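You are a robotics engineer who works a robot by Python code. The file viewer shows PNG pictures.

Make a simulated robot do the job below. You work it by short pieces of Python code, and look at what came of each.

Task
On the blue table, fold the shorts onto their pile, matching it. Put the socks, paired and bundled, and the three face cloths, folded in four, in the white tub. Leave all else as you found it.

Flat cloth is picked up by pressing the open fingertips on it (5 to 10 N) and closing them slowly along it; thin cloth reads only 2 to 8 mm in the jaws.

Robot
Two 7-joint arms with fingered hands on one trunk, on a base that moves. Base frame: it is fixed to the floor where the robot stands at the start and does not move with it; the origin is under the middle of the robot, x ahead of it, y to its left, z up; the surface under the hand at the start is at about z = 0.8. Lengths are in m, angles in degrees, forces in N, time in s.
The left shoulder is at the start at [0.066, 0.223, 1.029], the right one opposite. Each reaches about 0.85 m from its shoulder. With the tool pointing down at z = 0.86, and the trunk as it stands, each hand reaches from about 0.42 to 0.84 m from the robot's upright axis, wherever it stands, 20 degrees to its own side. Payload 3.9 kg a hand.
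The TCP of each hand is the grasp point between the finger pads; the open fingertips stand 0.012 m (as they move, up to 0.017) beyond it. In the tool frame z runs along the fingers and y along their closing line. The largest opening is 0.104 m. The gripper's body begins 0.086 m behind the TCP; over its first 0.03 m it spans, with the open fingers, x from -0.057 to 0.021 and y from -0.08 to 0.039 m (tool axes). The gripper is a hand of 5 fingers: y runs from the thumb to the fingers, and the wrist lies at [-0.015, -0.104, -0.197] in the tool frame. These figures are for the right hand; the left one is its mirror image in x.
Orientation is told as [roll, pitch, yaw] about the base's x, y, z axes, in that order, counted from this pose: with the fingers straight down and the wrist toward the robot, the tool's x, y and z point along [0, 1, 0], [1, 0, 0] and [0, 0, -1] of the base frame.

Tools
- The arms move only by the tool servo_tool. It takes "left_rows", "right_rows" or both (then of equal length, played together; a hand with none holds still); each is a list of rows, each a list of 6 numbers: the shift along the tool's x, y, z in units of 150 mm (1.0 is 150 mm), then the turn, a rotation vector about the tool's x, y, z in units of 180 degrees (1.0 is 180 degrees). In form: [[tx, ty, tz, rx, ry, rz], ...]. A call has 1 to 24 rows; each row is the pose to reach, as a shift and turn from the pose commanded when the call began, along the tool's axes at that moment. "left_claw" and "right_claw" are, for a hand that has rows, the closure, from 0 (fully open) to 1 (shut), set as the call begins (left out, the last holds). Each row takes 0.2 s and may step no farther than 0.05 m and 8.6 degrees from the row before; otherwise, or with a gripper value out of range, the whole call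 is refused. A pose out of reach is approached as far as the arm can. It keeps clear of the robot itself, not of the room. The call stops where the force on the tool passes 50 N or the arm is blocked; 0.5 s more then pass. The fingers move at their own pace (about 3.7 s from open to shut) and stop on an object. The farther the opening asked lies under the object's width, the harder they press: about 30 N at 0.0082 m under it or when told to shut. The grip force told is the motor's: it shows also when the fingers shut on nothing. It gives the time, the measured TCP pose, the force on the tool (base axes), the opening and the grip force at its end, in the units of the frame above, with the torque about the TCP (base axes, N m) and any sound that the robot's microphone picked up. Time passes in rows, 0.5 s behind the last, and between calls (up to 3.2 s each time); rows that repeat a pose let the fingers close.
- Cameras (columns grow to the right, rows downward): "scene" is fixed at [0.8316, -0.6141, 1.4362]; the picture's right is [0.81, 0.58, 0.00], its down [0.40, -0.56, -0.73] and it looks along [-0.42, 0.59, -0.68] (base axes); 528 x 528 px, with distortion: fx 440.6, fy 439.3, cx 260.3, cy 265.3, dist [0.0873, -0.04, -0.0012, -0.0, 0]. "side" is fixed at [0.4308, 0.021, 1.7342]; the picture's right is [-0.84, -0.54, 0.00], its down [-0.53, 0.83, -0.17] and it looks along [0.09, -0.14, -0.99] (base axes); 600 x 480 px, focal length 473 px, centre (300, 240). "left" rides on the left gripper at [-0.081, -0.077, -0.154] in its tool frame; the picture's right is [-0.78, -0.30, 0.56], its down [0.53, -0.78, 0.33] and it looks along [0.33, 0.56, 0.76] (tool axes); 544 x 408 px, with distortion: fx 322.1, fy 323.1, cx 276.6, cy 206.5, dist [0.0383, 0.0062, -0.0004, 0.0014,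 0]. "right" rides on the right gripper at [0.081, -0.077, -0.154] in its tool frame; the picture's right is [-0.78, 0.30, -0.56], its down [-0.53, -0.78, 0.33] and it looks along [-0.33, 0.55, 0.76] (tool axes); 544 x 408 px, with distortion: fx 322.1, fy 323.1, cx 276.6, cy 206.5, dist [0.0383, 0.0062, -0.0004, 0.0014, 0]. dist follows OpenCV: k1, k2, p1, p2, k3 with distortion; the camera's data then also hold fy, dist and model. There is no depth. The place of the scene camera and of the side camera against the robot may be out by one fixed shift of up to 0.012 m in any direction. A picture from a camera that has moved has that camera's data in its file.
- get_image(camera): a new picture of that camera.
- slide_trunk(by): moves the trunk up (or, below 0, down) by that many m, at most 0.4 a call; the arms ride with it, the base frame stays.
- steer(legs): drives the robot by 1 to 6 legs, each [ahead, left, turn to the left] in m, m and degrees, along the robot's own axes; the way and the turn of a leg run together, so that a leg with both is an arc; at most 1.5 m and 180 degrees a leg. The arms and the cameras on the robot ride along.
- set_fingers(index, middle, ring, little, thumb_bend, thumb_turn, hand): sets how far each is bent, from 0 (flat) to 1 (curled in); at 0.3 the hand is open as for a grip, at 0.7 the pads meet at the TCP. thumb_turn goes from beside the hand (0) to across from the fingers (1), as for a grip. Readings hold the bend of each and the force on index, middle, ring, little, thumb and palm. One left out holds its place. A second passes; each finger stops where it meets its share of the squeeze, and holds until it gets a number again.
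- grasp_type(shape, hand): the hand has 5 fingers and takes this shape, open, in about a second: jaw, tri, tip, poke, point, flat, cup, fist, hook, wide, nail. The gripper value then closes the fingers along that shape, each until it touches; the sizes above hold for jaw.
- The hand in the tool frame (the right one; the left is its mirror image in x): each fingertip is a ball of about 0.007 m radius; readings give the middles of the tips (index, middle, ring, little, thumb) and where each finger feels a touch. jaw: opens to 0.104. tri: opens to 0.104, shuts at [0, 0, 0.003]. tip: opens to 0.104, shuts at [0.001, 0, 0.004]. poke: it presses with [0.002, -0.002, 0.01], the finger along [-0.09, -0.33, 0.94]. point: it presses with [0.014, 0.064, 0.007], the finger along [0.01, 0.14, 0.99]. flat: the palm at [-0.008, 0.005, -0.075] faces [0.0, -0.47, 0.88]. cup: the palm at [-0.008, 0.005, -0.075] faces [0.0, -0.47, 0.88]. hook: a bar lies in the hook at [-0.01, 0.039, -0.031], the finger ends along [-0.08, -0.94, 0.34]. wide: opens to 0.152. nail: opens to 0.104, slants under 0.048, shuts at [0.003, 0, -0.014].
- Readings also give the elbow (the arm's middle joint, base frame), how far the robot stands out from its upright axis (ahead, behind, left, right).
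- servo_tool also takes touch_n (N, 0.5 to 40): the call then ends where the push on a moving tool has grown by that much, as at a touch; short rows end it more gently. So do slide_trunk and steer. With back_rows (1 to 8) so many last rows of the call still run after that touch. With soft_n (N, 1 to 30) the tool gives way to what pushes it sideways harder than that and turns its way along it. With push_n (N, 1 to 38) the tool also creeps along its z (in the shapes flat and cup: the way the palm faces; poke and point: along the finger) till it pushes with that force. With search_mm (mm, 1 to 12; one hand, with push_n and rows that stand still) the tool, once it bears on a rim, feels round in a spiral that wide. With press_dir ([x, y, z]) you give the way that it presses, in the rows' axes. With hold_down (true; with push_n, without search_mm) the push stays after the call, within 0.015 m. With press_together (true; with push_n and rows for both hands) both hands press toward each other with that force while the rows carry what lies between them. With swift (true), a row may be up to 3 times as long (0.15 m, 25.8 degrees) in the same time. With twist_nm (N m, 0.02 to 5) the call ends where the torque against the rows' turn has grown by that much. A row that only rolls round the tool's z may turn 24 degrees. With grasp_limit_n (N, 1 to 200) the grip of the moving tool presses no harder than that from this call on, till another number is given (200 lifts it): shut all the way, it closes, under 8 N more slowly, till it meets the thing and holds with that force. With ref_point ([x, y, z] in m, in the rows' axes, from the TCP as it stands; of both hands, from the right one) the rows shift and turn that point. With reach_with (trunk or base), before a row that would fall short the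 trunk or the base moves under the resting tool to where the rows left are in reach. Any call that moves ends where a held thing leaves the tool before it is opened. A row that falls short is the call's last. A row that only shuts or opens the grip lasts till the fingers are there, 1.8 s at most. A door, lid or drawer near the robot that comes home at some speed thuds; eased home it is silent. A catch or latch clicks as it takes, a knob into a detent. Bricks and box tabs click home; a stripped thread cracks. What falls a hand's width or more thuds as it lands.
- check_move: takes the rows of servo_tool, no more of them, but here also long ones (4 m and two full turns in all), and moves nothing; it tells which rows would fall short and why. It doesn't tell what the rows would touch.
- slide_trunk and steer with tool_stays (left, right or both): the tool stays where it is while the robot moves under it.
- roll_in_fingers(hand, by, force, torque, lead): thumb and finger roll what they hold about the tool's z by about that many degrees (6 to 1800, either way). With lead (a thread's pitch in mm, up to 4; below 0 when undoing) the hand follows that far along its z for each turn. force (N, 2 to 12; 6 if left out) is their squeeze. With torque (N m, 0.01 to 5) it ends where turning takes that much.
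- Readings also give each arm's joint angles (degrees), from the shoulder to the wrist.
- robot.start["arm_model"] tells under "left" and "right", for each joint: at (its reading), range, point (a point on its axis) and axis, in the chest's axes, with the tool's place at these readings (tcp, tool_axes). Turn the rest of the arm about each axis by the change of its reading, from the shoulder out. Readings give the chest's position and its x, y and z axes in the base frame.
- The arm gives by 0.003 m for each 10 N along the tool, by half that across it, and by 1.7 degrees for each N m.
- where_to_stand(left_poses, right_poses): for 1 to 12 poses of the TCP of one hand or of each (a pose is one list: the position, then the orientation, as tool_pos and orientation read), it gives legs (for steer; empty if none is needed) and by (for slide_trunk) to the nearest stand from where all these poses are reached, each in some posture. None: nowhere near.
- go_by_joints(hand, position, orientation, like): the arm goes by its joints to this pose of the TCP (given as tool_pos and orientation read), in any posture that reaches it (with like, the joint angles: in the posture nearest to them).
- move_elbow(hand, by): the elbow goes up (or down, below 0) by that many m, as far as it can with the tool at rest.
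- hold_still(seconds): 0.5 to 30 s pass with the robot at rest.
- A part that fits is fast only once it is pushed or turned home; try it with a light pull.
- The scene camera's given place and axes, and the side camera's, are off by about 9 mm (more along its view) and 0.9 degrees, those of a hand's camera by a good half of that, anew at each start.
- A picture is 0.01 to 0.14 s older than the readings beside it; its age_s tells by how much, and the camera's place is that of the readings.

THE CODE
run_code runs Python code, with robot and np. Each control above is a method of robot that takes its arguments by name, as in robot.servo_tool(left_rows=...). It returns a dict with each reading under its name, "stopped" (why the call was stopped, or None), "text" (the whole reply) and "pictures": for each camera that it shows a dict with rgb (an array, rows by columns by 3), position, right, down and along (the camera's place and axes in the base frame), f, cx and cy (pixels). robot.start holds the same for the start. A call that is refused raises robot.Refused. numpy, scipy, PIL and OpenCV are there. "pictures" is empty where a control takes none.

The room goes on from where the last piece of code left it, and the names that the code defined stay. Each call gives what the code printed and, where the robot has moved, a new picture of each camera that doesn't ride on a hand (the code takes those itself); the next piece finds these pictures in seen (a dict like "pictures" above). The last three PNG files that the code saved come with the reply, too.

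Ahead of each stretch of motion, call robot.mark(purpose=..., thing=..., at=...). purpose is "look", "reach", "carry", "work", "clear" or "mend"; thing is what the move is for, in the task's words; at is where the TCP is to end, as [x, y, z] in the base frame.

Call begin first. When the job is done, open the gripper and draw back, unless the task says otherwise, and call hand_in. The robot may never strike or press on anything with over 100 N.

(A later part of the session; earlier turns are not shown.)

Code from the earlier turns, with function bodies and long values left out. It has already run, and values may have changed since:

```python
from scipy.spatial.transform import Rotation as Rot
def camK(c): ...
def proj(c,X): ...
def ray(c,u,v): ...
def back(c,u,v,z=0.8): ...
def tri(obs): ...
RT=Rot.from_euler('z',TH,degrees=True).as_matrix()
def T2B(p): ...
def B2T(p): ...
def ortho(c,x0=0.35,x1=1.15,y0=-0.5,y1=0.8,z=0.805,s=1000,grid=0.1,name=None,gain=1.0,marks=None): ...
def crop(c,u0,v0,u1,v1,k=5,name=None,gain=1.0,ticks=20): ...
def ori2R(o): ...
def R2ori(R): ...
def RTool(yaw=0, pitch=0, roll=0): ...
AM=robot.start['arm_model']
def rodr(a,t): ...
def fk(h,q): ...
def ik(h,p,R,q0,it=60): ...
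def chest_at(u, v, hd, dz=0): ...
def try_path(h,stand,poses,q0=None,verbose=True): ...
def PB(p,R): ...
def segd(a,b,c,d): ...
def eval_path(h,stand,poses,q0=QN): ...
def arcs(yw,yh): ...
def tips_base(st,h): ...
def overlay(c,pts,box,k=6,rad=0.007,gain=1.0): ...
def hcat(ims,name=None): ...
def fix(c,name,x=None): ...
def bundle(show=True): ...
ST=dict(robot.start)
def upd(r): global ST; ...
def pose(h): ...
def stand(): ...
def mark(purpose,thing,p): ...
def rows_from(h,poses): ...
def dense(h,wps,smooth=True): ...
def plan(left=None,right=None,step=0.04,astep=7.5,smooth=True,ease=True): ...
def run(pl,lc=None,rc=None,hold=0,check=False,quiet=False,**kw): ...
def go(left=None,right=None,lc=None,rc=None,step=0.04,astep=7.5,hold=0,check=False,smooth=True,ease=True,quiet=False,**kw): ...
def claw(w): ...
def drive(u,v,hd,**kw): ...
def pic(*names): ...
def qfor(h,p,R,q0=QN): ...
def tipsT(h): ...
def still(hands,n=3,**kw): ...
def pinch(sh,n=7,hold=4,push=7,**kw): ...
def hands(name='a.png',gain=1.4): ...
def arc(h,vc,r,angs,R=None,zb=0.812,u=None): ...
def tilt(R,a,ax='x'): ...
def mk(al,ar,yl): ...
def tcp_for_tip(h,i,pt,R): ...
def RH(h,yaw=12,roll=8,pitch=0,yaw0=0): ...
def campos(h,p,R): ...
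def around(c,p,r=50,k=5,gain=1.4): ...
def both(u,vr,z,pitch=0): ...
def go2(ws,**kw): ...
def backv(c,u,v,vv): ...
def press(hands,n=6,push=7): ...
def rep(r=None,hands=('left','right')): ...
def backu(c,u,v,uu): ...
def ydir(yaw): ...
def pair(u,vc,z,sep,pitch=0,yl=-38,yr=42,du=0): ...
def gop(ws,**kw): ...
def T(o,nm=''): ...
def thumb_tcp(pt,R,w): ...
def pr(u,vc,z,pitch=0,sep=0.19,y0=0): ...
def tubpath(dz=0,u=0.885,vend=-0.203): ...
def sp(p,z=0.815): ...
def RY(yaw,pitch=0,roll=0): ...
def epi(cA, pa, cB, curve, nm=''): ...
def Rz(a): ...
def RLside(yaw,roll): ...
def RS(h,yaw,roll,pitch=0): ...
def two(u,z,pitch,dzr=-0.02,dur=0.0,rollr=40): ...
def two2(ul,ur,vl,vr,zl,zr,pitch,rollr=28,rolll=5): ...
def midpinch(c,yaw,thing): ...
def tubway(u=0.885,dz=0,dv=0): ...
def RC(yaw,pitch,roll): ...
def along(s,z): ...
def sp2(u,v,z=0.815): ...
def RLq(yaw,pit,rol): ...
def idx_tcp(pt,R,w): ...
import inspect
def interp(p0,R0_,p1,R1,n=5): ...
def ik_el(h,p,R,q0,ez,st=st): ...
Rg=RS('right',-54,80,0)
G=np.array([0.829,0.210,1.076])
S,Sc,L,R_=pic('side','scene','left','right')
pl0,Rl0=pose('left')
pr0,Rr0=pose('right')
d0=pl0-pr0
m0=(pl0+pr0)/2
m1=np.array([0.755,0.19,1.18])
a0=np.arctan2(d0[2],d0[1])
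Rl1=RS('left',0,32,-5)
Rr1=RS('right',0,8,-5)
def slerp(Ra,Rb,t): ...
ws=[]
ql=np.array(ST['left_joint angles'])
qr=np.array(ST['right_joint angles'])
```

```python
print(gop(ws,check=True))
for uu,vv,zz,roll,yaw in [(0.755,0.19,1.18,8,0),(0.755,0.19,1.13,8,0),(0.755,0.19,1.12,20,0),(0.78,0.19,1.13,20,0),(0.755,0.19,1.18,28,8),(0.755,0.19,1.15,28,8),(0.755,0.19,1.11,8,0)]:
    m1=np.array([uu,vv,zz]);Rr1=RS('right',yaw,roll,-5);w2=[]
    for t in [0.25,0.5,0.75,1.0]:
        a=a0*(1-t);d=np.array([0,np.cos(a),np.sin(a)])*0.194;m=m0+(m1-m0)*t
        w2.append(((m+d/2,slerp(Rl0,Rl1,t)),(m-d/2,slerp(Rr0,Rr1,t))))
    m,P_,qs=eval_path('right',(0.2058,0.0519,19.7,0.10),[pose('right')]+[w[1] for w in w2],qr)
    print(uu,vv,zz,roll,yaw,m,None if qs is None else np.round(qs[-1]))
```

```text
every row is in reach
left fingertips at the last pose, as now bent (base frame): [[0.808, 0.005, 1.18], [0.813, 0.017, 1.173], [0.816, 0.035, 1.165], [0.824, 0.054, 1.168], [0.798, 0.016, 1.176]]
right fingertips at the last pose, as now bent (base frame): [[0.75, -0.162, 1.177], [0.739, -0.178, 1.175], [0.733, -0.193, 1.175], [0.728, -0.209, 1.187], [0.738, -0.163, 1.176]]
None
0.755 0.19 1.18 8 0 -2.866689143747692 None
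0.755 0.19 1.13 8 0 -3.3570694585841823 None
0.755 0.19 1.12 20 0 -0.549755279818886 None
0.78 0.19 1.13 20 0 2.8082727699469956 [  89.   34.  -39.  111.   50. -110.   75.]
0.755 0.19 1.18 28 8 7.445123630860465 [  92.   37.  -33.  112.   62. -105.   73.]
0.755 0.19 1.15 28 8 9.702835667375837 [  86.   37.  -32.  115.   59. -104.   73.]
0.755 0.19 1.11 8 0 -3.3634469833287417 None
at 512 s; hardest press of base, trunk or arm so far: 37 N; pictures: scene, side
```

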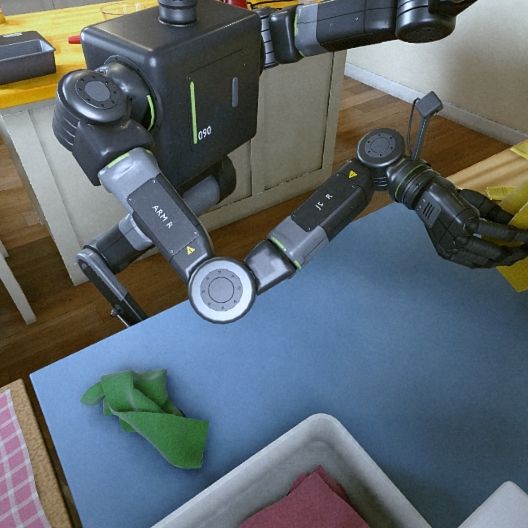

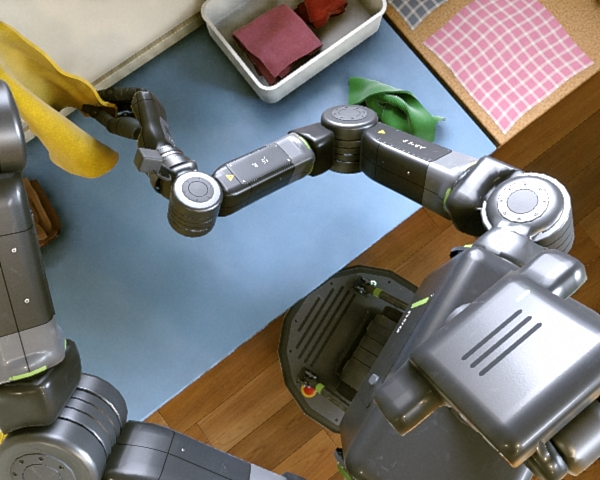

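```python
m1=np.array([0.76,0.19,1.18]);Rl1=RS('left',0,32,-15);Rr1=RS('right',3,10,-20);ws=[]
for t in [0.25,0.5,0.75,1.0]:
    a=a0*(1-t);d=np.array([0,np.cos(a),np.sin(a)])*0.194;m=m0+(m1-m0)*t
    ws.append(((m+d/2,slerp(Rl0,Rl1,t)),(m-d/2,slerp(Rr0,Rr1,t))))
ms=[eval_path(h,(0.2058,0.0519,19.7,0.10),[pose(h)]+[w[i] for w in ws],q0)[0] for h,i,q0 in [('left',0,ql),('right',1,qr)]];print(ms)
if min(ms)>1:
    mark('work','yellow face cloth',ws[-1][1][0])
    r=gop(ws,step=0.025,astep=6.5)
    if not r['stopped']:
        mark('work','yellow face cloth',ws[-1][1][0]-np.array([0,0,0.1]))
        r=upd(robot.slide_trunk(by=-0.10));rep(r,['left','right']);print(r['stopped'],r['chest position'])
```

```text
[np.float64(33.046854409620025), np.float64(-3.0160822387174506)]
at 512 s; hardest press of base, trunk or arm so far: 37 N; pictures: none, as the robot has not moved
```

```python
S,Sc,L,R_=pic('side','scene','left','right')
hcat([crop(S,0,20,300,320,3,gain=1.2),crop(Sc,268,60,528,380,3,gain=1.2)],'a.png')
crop(R_,0,0,544,408,2,name='b.png',gain=1.3,ticks=40)
crop(L,0,0,544,408,2,name='c.png',gain=1.1,ticks=40)
print(pose('left')[0],pose('right')[0])
```

```text
[0.8297284  0.25077525 1.2709    ] [0.8286659  0.20865161 1.0769    ]
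at 512 s; hardest press of base, trunk or arm so far: 37 N; pictures: a.png, b.png, c.png
```

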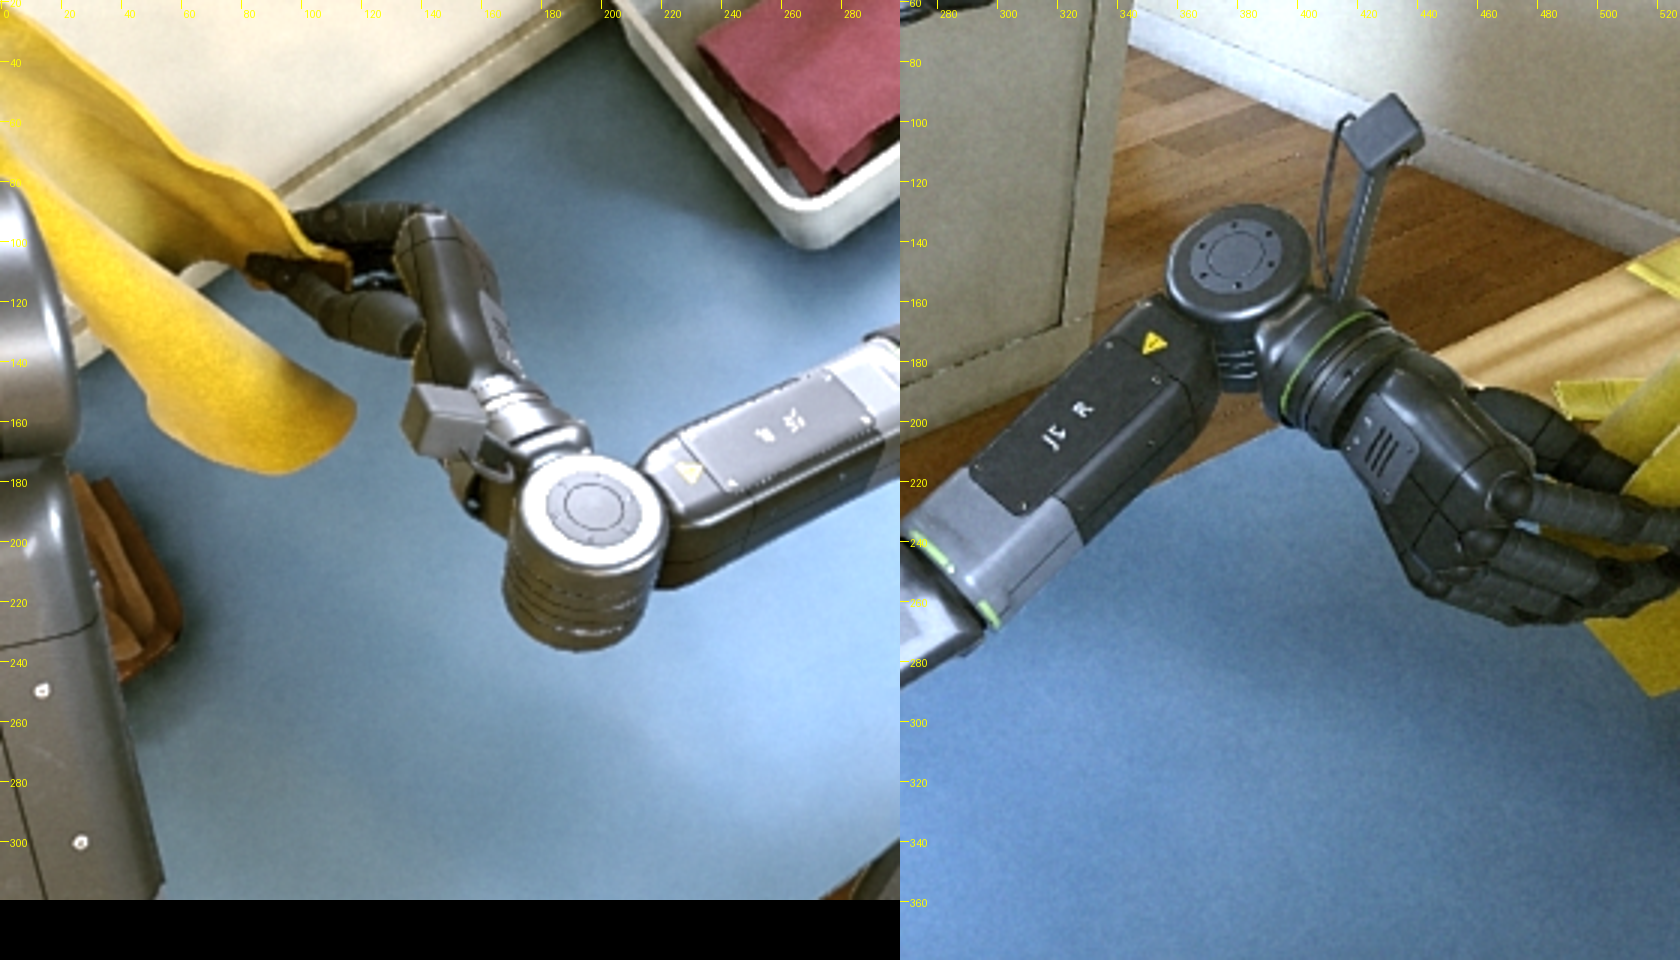

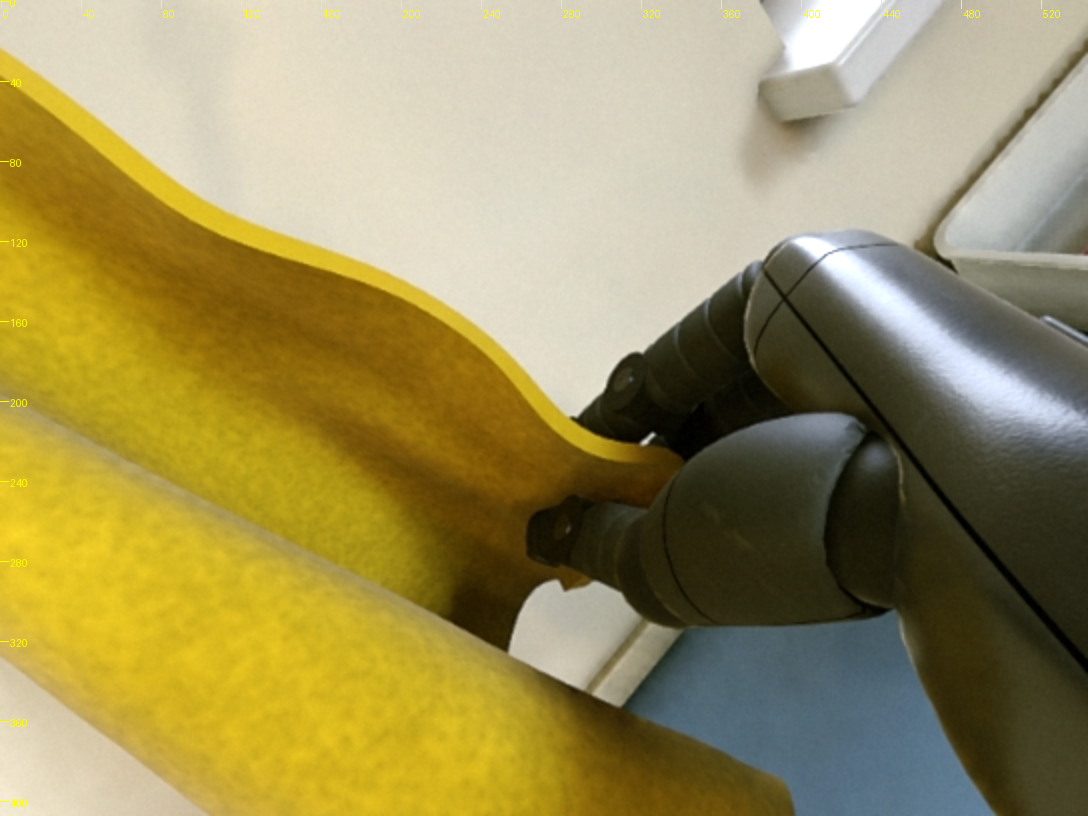

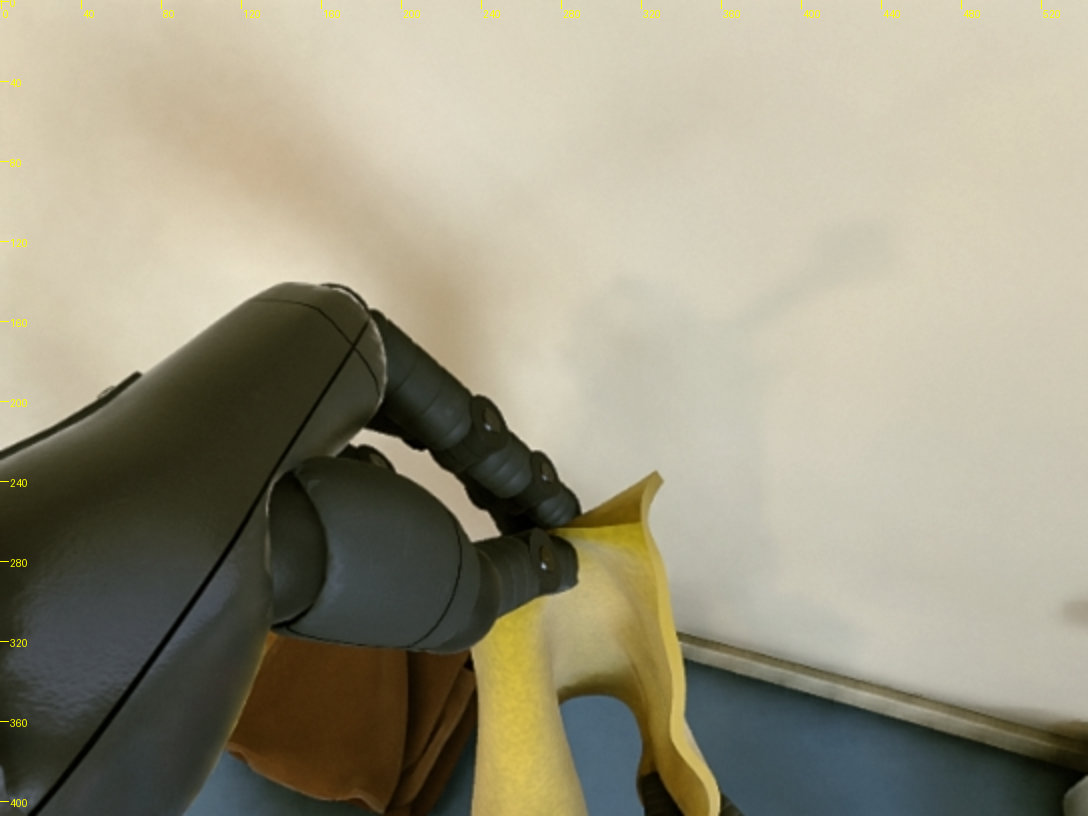

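```python
def chest_now():
    return B2T(np.array(ST['chest position'])),RT.T@np.array(ST['chest axes']).T
cN,CN=chest_now();print(cN,CN.round(2));print(chest_at(0.2058,0.0519,19.7,0.1),chest_at(0.2058,0.0519,19.7,0.0))
x,Rx,pts,axs=fk('right',qr);print(CN@x+cN,pose('right')[0])
def eval2(h,cC,poses,q0):
    c,C=cC;q=q0;m=1e9;P_=[];qs=[]
    lo,hi=AM[h]['_r'].T
    for i,(p,R) in enumerate(poses):
        q,e,pts=ik(h,C.T@(np.array(p)-c),C.T@R,q,it=45)
        if e>2e-3: return -e*100,None,None
        m=min(m,np.minimum(q-lo,hi-q).min(),q[3]-20);P_.append(pts@C.T+c);qs.append(q)
    return m,P_,qs
for yaw,roll,pitch in [(0,8,-5),(3,10,-20),(3,10,-30),(8,15,-20),(8,20,-15),(8,28,-10),(15,10,-15)]:
    Rr1=RS('right',yaw,roll,pitch)
    m,P_,qs=eval2('right',(cN,CN),interp(pr0,Rr0,(0.76,0.093,1.18),Rr1,6),qr)
    m2,P2,q2=eval2('right',chest_at(0.2058,0.0519,19.7,0.0),[((0.76,0.093,1.08),Rr1)],qr if qs is None else qs[-1])
    print(yaw,roll,pitch,round(m,1),None if qs is None else np.round(qs[-1]),round(m2,1),None if q2 is None else np.round(q2[-1]))
```

```text
[0.20173322 0.05183732 1.1426    ] [[ 0.94 -0.34  0.06]
 [ 0.34  0.94  0.02]
 [-0.07  0.    1.  ]]
(array([0.23317006, 0.06148747, 1.1361    ]), array([[ 0.92291659, -0.33709526,  0.1860288 ],
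       [ 0.33077063,  0.94147054,  0.06543957],
       [-0.1972    ,  0.0012    ,  0.9804    ]])) (array([0.23317006, 0.06148747, 1.0361    ]), array([[ 0.92291659, -0.33709526,  0.1860288 ],
       [ 0.33077063,  0.94147054,  0.06543957],
       [-0.1972    ,  0.0012    ,  0.9804    ]]))
[0.82699862 0.2098044  1.07832651] [0.8286659  0.20865161 1.0769    ]
0 8 -5 -0.4 None 14.6 [ 127.   38.  -78.  104.   75. -100.   83.]
3 10 -20 2.6 [ 101.   38.  -63.  112.   49. -102.   77.] 18.7 [125.  43. -78. 117.  61. -96.  87.]
3 10 -30 -0.5 None 11.4 [ 112.   41.  -67.  124.   44. -104.   84.]
8 15 -20 13.1 [ 98.  43. -59. 114.  53. -93.  74.] 24.5 [117.  47. -69. 119.  60. -91.  81.]
8 20 -15 15.0 [ 99.  45. -59. 112.  59. -89.  75.] 27.6 [115.  49. -67. 116.  66. -87.  81.]
8 28 -10 19.1 [ 94.  47. -54. 110.  65. -85.  76.] 29.3 [110.  51. -61. 115.  70. -84.  81.]
15 10 -15 14.4 [105.  44. -66. 109.  63. -89.  67.] 26.8 [121.  46. -73. 113.  69. -88.  72.]
at 512 s; hardest press of base, trunk or arm so far: 37 N; pictures: none, as the robot has not moved
```

```python
m1=np.array([0.76,0.19,1.18]);Rl1=RS('left',0,32,-15);Rr1=RS('right',7,14,-17);ws=[]
for t in [0.25,0.5,0.75,1.0]:
    a=a0*(1-t);d=np.array([0,np.cos(a),np.sin(a)])*0.194;m=m0+(m1-m0)*t
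    ws.append(((m+d/2,slerp(Rl0,Rl1,t)),(m-d/2,slerp(Rr0,Rr1,t))))
ms=[eval2(h,(cN,CN),[pose(h)]+[w[i] for w in ws],q0)[0] for h,i,q0 in [('left',0,ql),('right',1,qr)]];print(ms)
if min(ms)>1:
    mark('work','yellow face cloth',ws[-1][1][0])
    r=gop(ws,step=0.025,astep=6.5)
    if not r['stopped']:
        mark('work','yellow face cloth',ws[-1][1][0]-np.array([0,0,0.1]))
        r=upd(robot.slide_trunk(by=-0.10));rep(r,['left','right']);print(r['stopped'],r['chest position'])
```

```text
[np.float64(32.7727984938684), np.float64(10.646093703039014)]
  > hardest press of base, trunk or arm so far: 37 N
  > stops so far: 1
left t=515.1 [0.7596 0.2856 1.1803] rpy [-32.  -14.7   0.1] F [ 0.2 -0.6  0.6] w 0.0 g 29.5 q [ 89  28 -49  82  78 -67  37] elb [0.39 0.51 1.13]
right t=515.1 [0.7598 0.0928 1.1805] rpy [ 14.2 -16.9   7.1] F [ 0.4  1.  -0.3] w 0.0 g 29.7 q [  88   34  -44  112   46 -105   67] elb [ 0.63 -0.21  1.13]
  > hardest press of base, trunk or arm so far: 37 N
  > stops so far: 1
left t=517.0 [0.7581 0.2856 1.0822] rpy [-32.1 -14.8   0.3] F [ 0.5 -1.   0.9] w 0.0 g 30.1 q [ 88  22 -33  91  68 -81  40] elb [0.44 0.5  0.98]
right t=517.0 [0.7589 0.0923 1.0816] rpy [ 14.  -16.7   7.1] F [ 0.5  1.2 -0.1] w 0.0 g 29.5 q [  93   30  -36  117   45 -116   65] elb [ 0.67 -0.18  1.01]
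None [0.2442, -0.0193, 1.0379]
at 517 s; hardest press of base, trunk or arm so far: 37 N; pictures: scene, side
```

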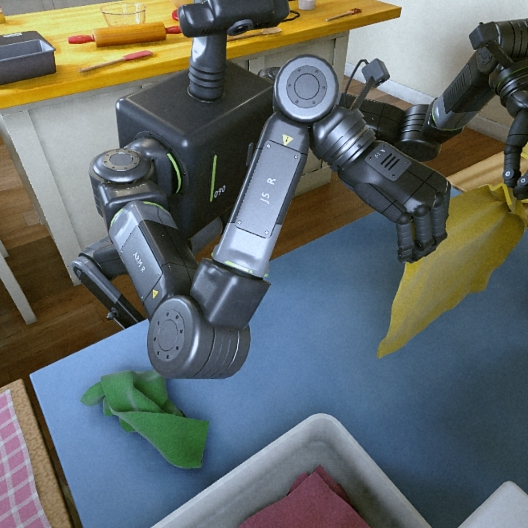

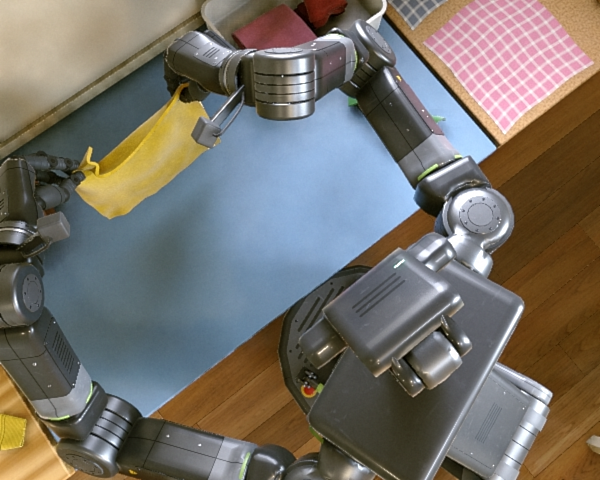

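```python
S,Sc,L,R_=pic('side','scene','left','right')
hcat([crop(S,50,50,250,250,4,gain=1.2),crop(Sc,348,160,528,380,4,gain=1.2)],'a.png')
crop(R_,0,0,544,408,2,name='b.png',gain=1.3,ticks=40)
crop(L,0,0,544,408,2,name='c.png',gain=1.1,ticks=40)
print(pose('left')[0],pose('right')[0])
```

```text
[0.75810777 0.28556872 1.0822    ] [0.75889583 0.09232385 1.0816    ]
at 519 s; hardest press of base, trunk or arm so far: 37 N; pictures: a.png, b.png, c.png
```

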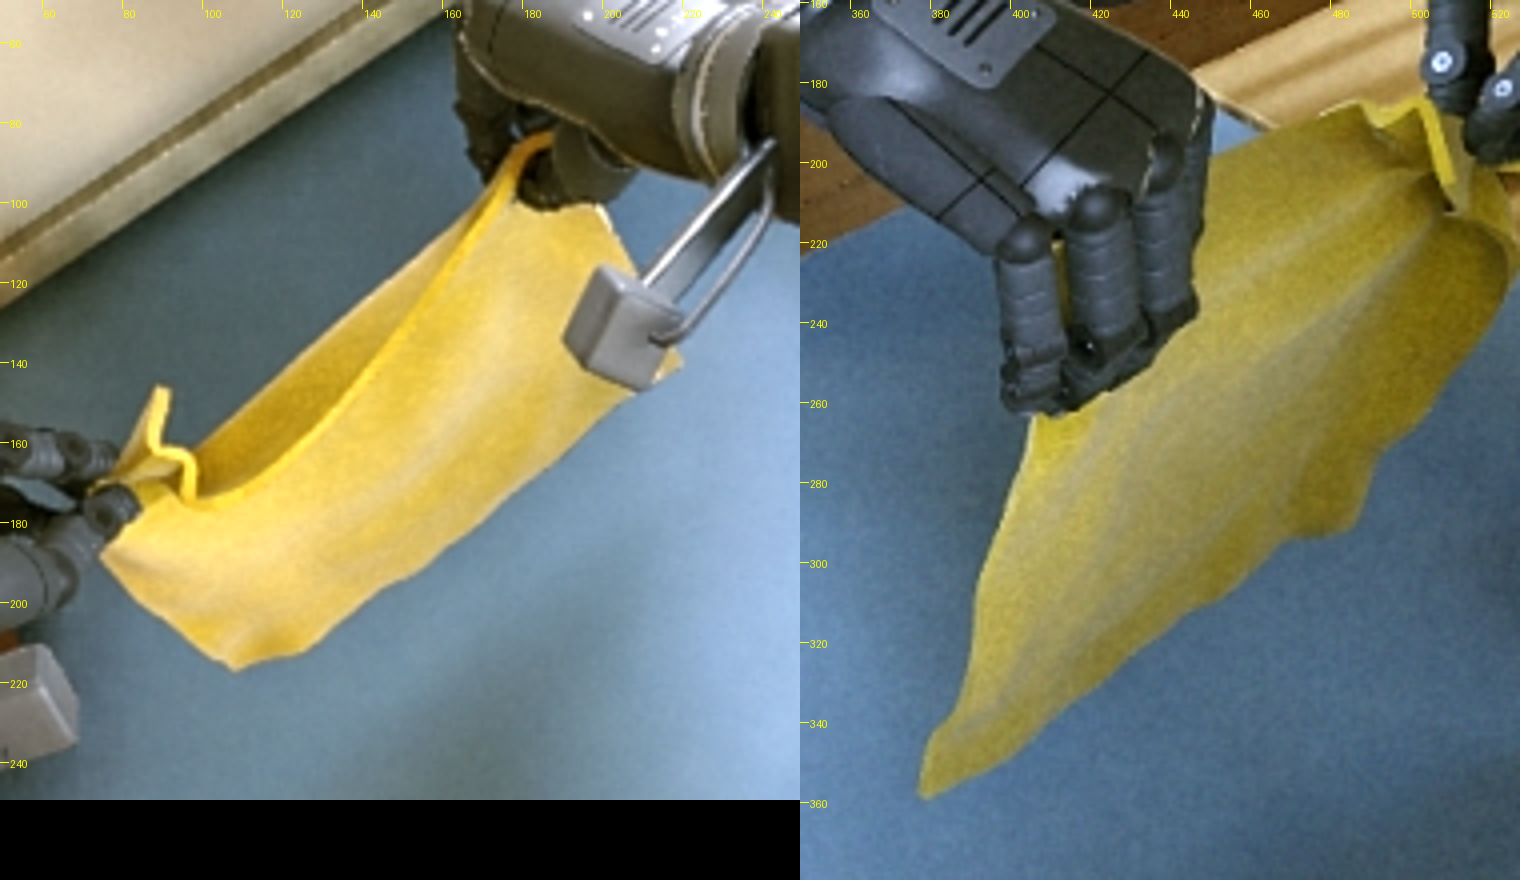

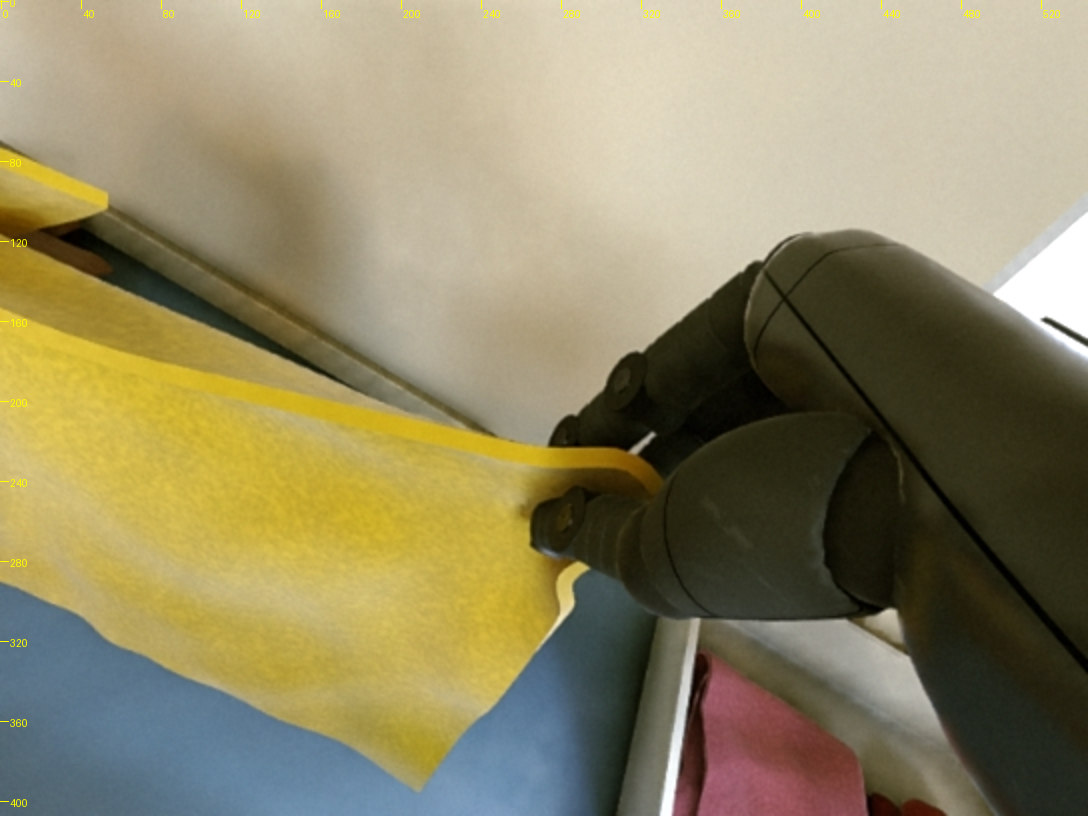

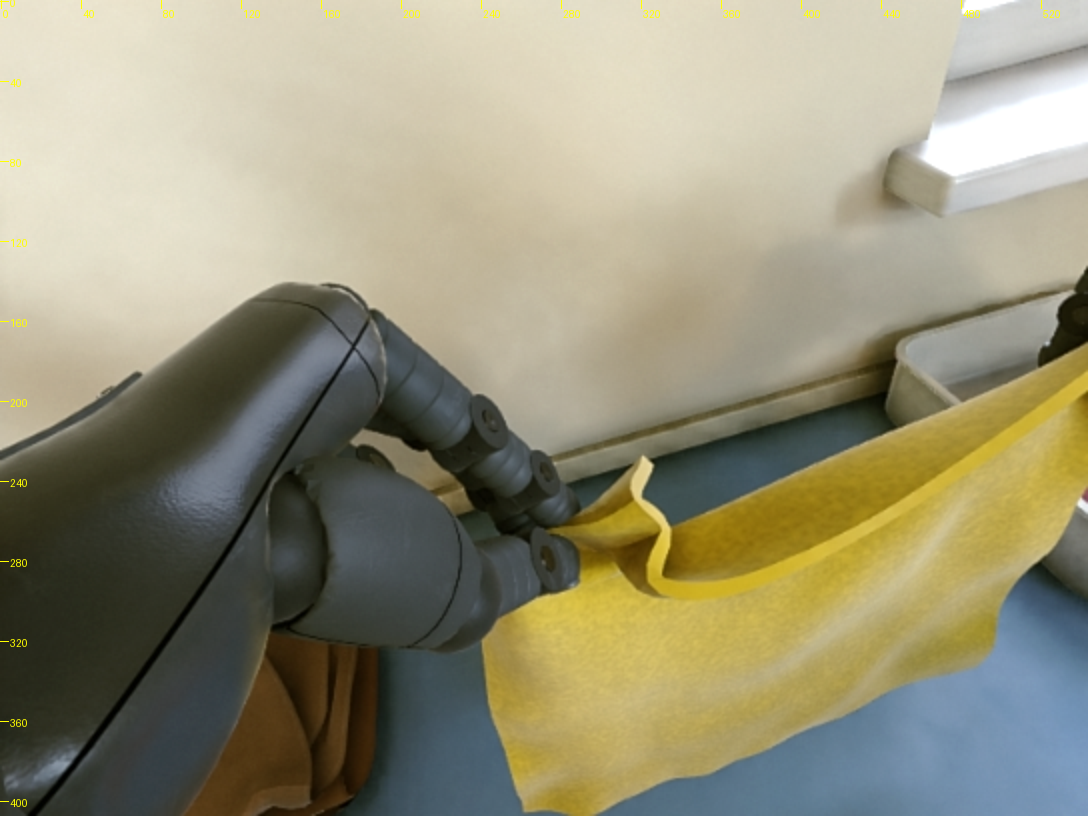

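```python
Cc=T([(Sc,378,358),(S,219,141),(R_,210,395),(L,497,328)],'C')
Dd=T([(Sc,486,291),(S,109,217),(L,262,405)],'D')
T([(Sc,511,212),(S,90,146),(R_,53,100),(L,323,229)],'A tail')
T([(Sc,503,184),(S,88,161),(L,319,248)],'tail kink')
T([(Sc,485,185),(S,97,174),(L,328,293)],'edge kink')
print(np.linalg.norm(Cc-Dd),np.linalg.norm(Cc-pose('right')[0]),np.linalg.norm(Dd-pose('left')[0]))
print(tipsT('left'))
```

```text
C [0.761 0.067 0.867] [[-0.5, -2.3], [2.3, -2.2], [0.8, -0.1], [-6.8, 1.4]]
D [0.768 0.325 0.86 ] [[-1.3, 0.0], [-0.2, -0.3], [-1.3, -0.6]]
A tail [0.78  0.247 1.074] [[0.8, -1.7], [1.1, -0.6], [3.4, 3.2], [-3.2, 1.4]]
tail kink [0.75  0.26  1.095] [[-0.1, -0.1], [0.9, 0.0], [-2.1, -0.9]]
edge kink [0.73  0.262 1.083] [[2.3, -0.4], [2.2, 1.4], [0.3, -2.0]]
0.2577417441591655 0.2160271024895825 0.22612483414443968
[[0.76155884 0.27668254 1.08301604]
 [0.76415757 0.28940471 1.07645151]
 [0.76190347 0.30785664 1.06817534]
 [0.76327299 0.32869665 1.07079991]
 [0.75067943 0.28221821 1.07749746]]
at 519 s; hardest press of base, trunk or arm so far: 37 N; pictures: none, as the robot has not moved
```

```python
ub=0.862
def twoB(du,z,pitch,ly=0,lr=32,rr=10,dl=0.005,dul=0,vl=0.287,vr=0.093,ry=5,lp=None):
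    return (np.array([ub+du+dul,vl,z+dl]),RS('left',ly,lr,pitch if lp is None else lp)),(np.array([ub+du,vr,z]),RS('right',ry,rr,pitch))
ws=[twoB(-0.05,1.066,-16),twoB(-0.008,1.036,-15),twoB(-0.022,1.012,-15),twoB(-0.065,0.976,-15),twoB(-0.107,0.936,-12),twoB(-0.137,0.904,-6,rr=8)]
ws2=[twoB(-0.112,0.897,6,ly=8,lr=26,rr=6,lp=2),twoB(-0.095,0.877,15,ly=15,lr=20,rr=5,lp=5),twoB(-0.072,0.836,25,ly=25,lr=12,rr=4,lp=5,dl=-0.003,dul=0.014)]
ql=np.array(ST['left_joint angles']);qr=np.array(ST['right_joint angles'])
for h,i,q0 in [('left',0,ql),('right',1,qr)]:
    m,P_,qs=eval2(h,chest_now(),[w[i] for w in ws+ws2],q0);print(h,m,None if qs is None else [np.round(q).tolist() for q in qs[1::2]])
gop(ws,check=True)
```

```text
left 40.005995055195 [[94.0, 17.0, -46.0, 68.0, 73.0, -65.0, 27.0], [85.0, 29.0, -50.0, 89.0, 72.0, -60.0, 37.0], [79.0, 39.0, -55.0, 103.0, 73.0, -61.0, 46.0], [93.0, 28.0, -71.0, 91.0, 65.0, -73.0, 64.0]]
right 16.308138316005028 [[112.0, 43.0, -74.0, 102.0, 56.0, -86.0, 72.0], [112.0, 47.0, -82.0, 118.0, 53.0, -86.0, 86.0], [111.0, 46.0, -90.0, 128.0, 57.0, -89.0, 99.0], [110.0, 42.0, -91.0, 104.0, 77.0, -84.0, 79.0]]
every row is in reach
left fingertips at the last pose, as now bent (base frame): [[0.783, 0.016, 0.907], [0.787, 0.028, 0.9], [0.791, 0.046, 0.892], [0.799, 0.065, 0.895], [0.773, 0.027, 0.903]]
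right fingertips at the last pose, as now bent (base frame): [[0.724, -0.15, 0.899], [0.714, -0.168, 0.897], [0.709, -0.184, 0.898], [0.706, -0.2, 0.909], [0.713, -0.153, 0.899]]
at 519 s; hardest press of base, trunk or arm so far: 37 N; pictures: scene, side
```

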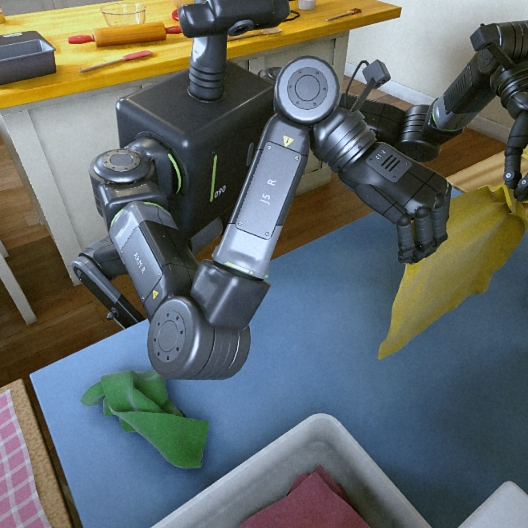

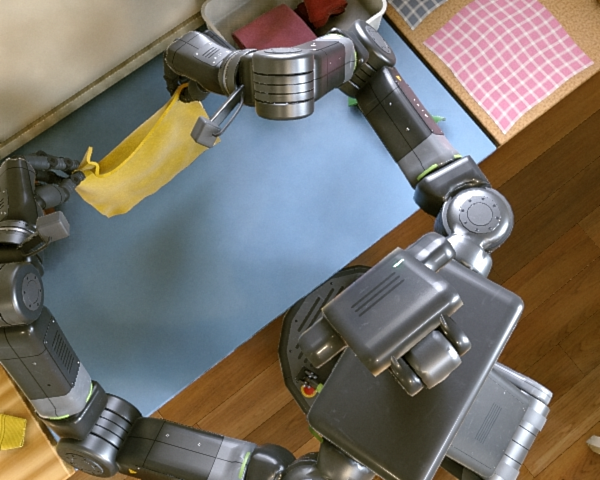

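```python
mark('work','yellow face cloth',pose('right')[0])
for h in ['right','left']:
    r=upd(robot.move_elbow(hand=h,by=0.12));rep(r,[h])
mark('work','yellow face cloth',ws[1][1][0])
r=gop(ws[:2],step=0.018,astep=5)
```

```text
> hardest press of base, trunk or arm so far: 37 N
  > stops so far: 1
right t=520.2 [0.7598 0.0922 1.0804] rpy [ 14.1 -16.7   7. ] F [ 0.2  1.7 -0.3] w 0.0 g 30.0 q [123  47 -76 118  65 -89  84] elb [ 0.63 -0.27  1.13]
  > hardest press of base, trunk or arm so far: 37 N
  > stops so far: 1
left t=522.0 [0.7597 0.2858 1.0801] rpy [-32.1 -15.2   0.2] F [ 0.4 -1.1  0.4] w 0.0 g 30.3 q [114  39 -77  91  93 -51  45] elb [0.38 0.55 1.1 ]
  > hardest press of base, trunk or arm so far: 37 N
  > stops so far: 1
left t=524.0 [0.8537 0.2867 1.0408] rpy [-31.9 -14.8  -0.2] F [-0.1 -1.3  0.9] w 0.0 g 30.0 q [108  25 -75  68  95 -49  30] elb [0.44 0.5  1.07]
right t=524.0 [0.8542 0.0925 1.0363] rpy [ 10.1 -15.4   4.9] F [ 0.3  2.1 -0.6] w 0.0 g 29.8 q [118  44 -82 103  59 -82  75] elb [ 0.64 -0.25  1.11]
at 524 s; hardest press of base, trunk or arm so far: 37 N; pictures: scene, side
```

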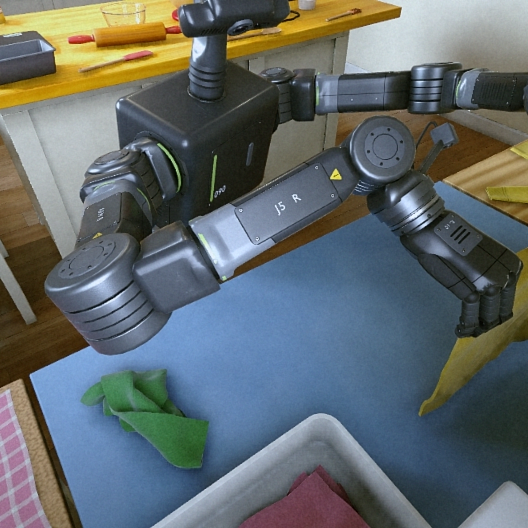

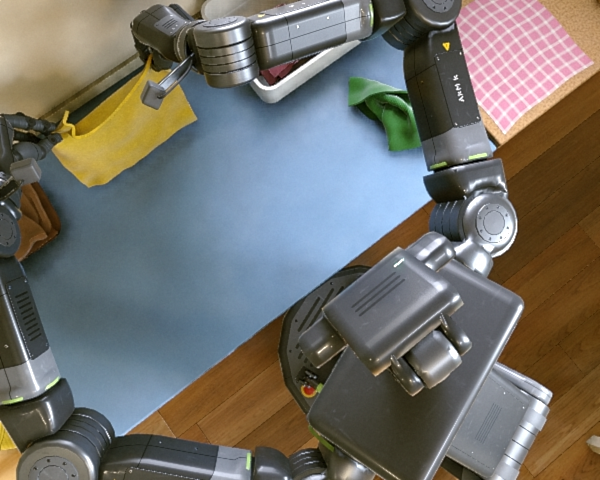

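```python
S,Sc,L,R_=pic('side','scene','left','right')
hcat([crop(S,20,20,240,240,4,gain=1.2),crop(Sc,368,200,528,420,4,gain=1.2)],'a.png')
hcat([crop(L,0,0,544,408,1,gain=1.1,ticks=40),crop(R_,0,0,544,408,1,gain=1.3,ticks=40)],'b.png')
```

```text
at 525 s; hardest press of base, trunk or arm so far: 37 N; pictures: a.png, b.png
```

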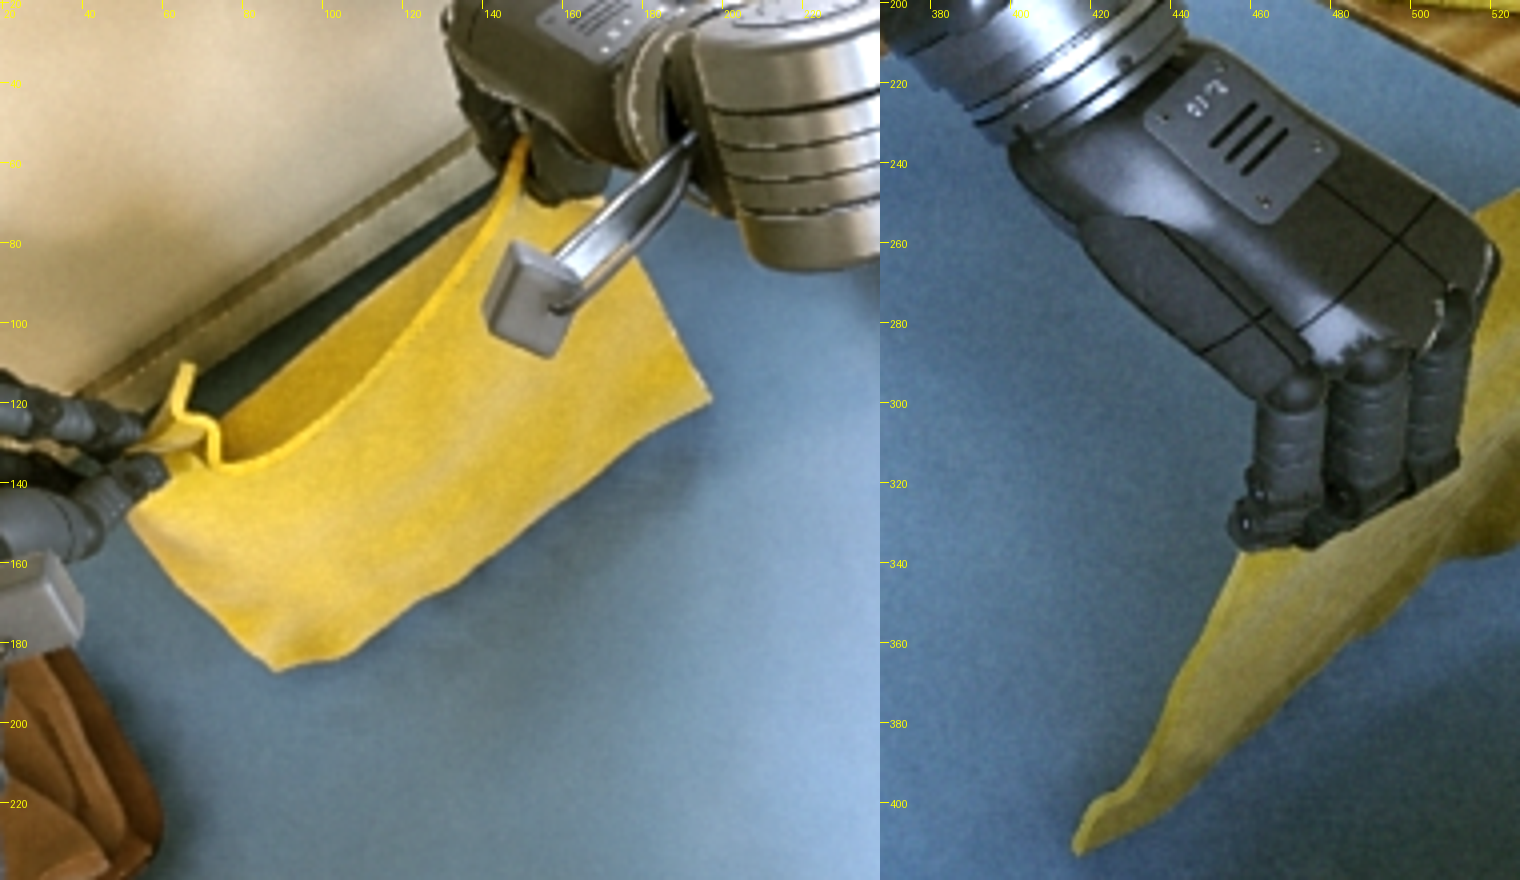

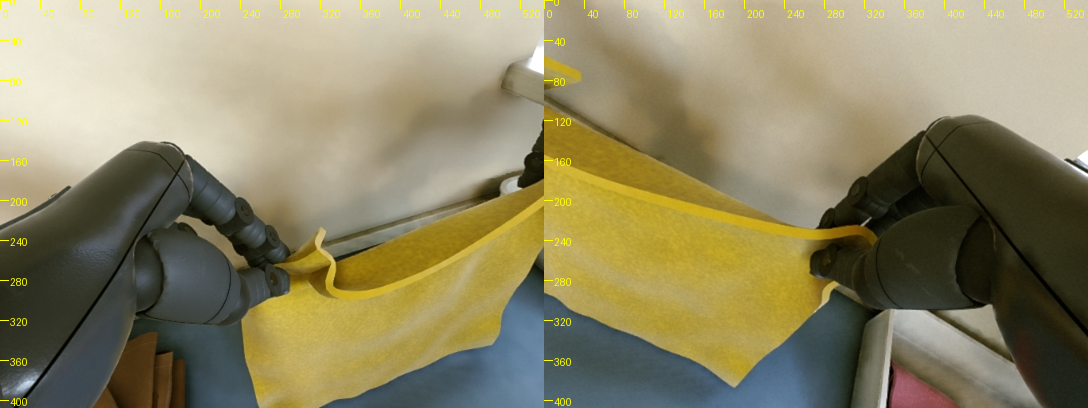

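```python
T([(Sc,416,413),(S,197,119),(R_,192,387)],'C')
ws=[twoB(-0.02,1.019,-15),twoB(-0.043,1.004,-15),twoB(-0.075,0.975,-15),twoB(-0.115,0.936,-12),twoB(-0.145,0.904,-6,rr=8)]
mark('work','yellow face cloth',ws[-1][1][0])
r=gop(ws,step=0.016,astep=5)
S,Sc,L,R_=pic('side','scene','left','right')
hcat([ortho(S,0.6,1.0,-0.02,0.42,z=0.806,s=1800,grid=0.05,gain=1.1),ortho(Sc,0.6,1.0,-0.02,0.42,z=0.806,s=1800,grid=0.05,gain=1.1)],'a.png')
hcat([crop(L,0,0,544,408,1,gain=1.1,ticks=40),crop(R_,0,0,544,408,1,gain=1.3,ticks=40)],'b.png')
```

```text
C [0.847 0.073 0.818] [[2.3, 0.4], [1.0, -1.1], [-2.7, 3.0]]
  > hardest press of base, trunk or arm so far: 37 N
  > stops so far: 1
left t=528.4 [0.7165 0.2873 0.9087] rpy [-32.1  -6.    0.3] F [ 0.2 -1.1  1.4] w 0.0 g 30.2 q [100  46 -83 105  82 -44  52] elb [0.35 0.58 1.03]
right t=528.4 [0.7161 0.094  0.9046] rpy [ 7.9 -5.9  5.1] F [ 0.4  1.8 -0.4] w 0.0 g 29.9 q [109  45 -86 129  56 -92  99] elb [ 0.65 -0.26  1.07]
at 528 s; hardest press of base, trunk or arm so far: 37 N; pictures: scene, side, a.png, b.png
```

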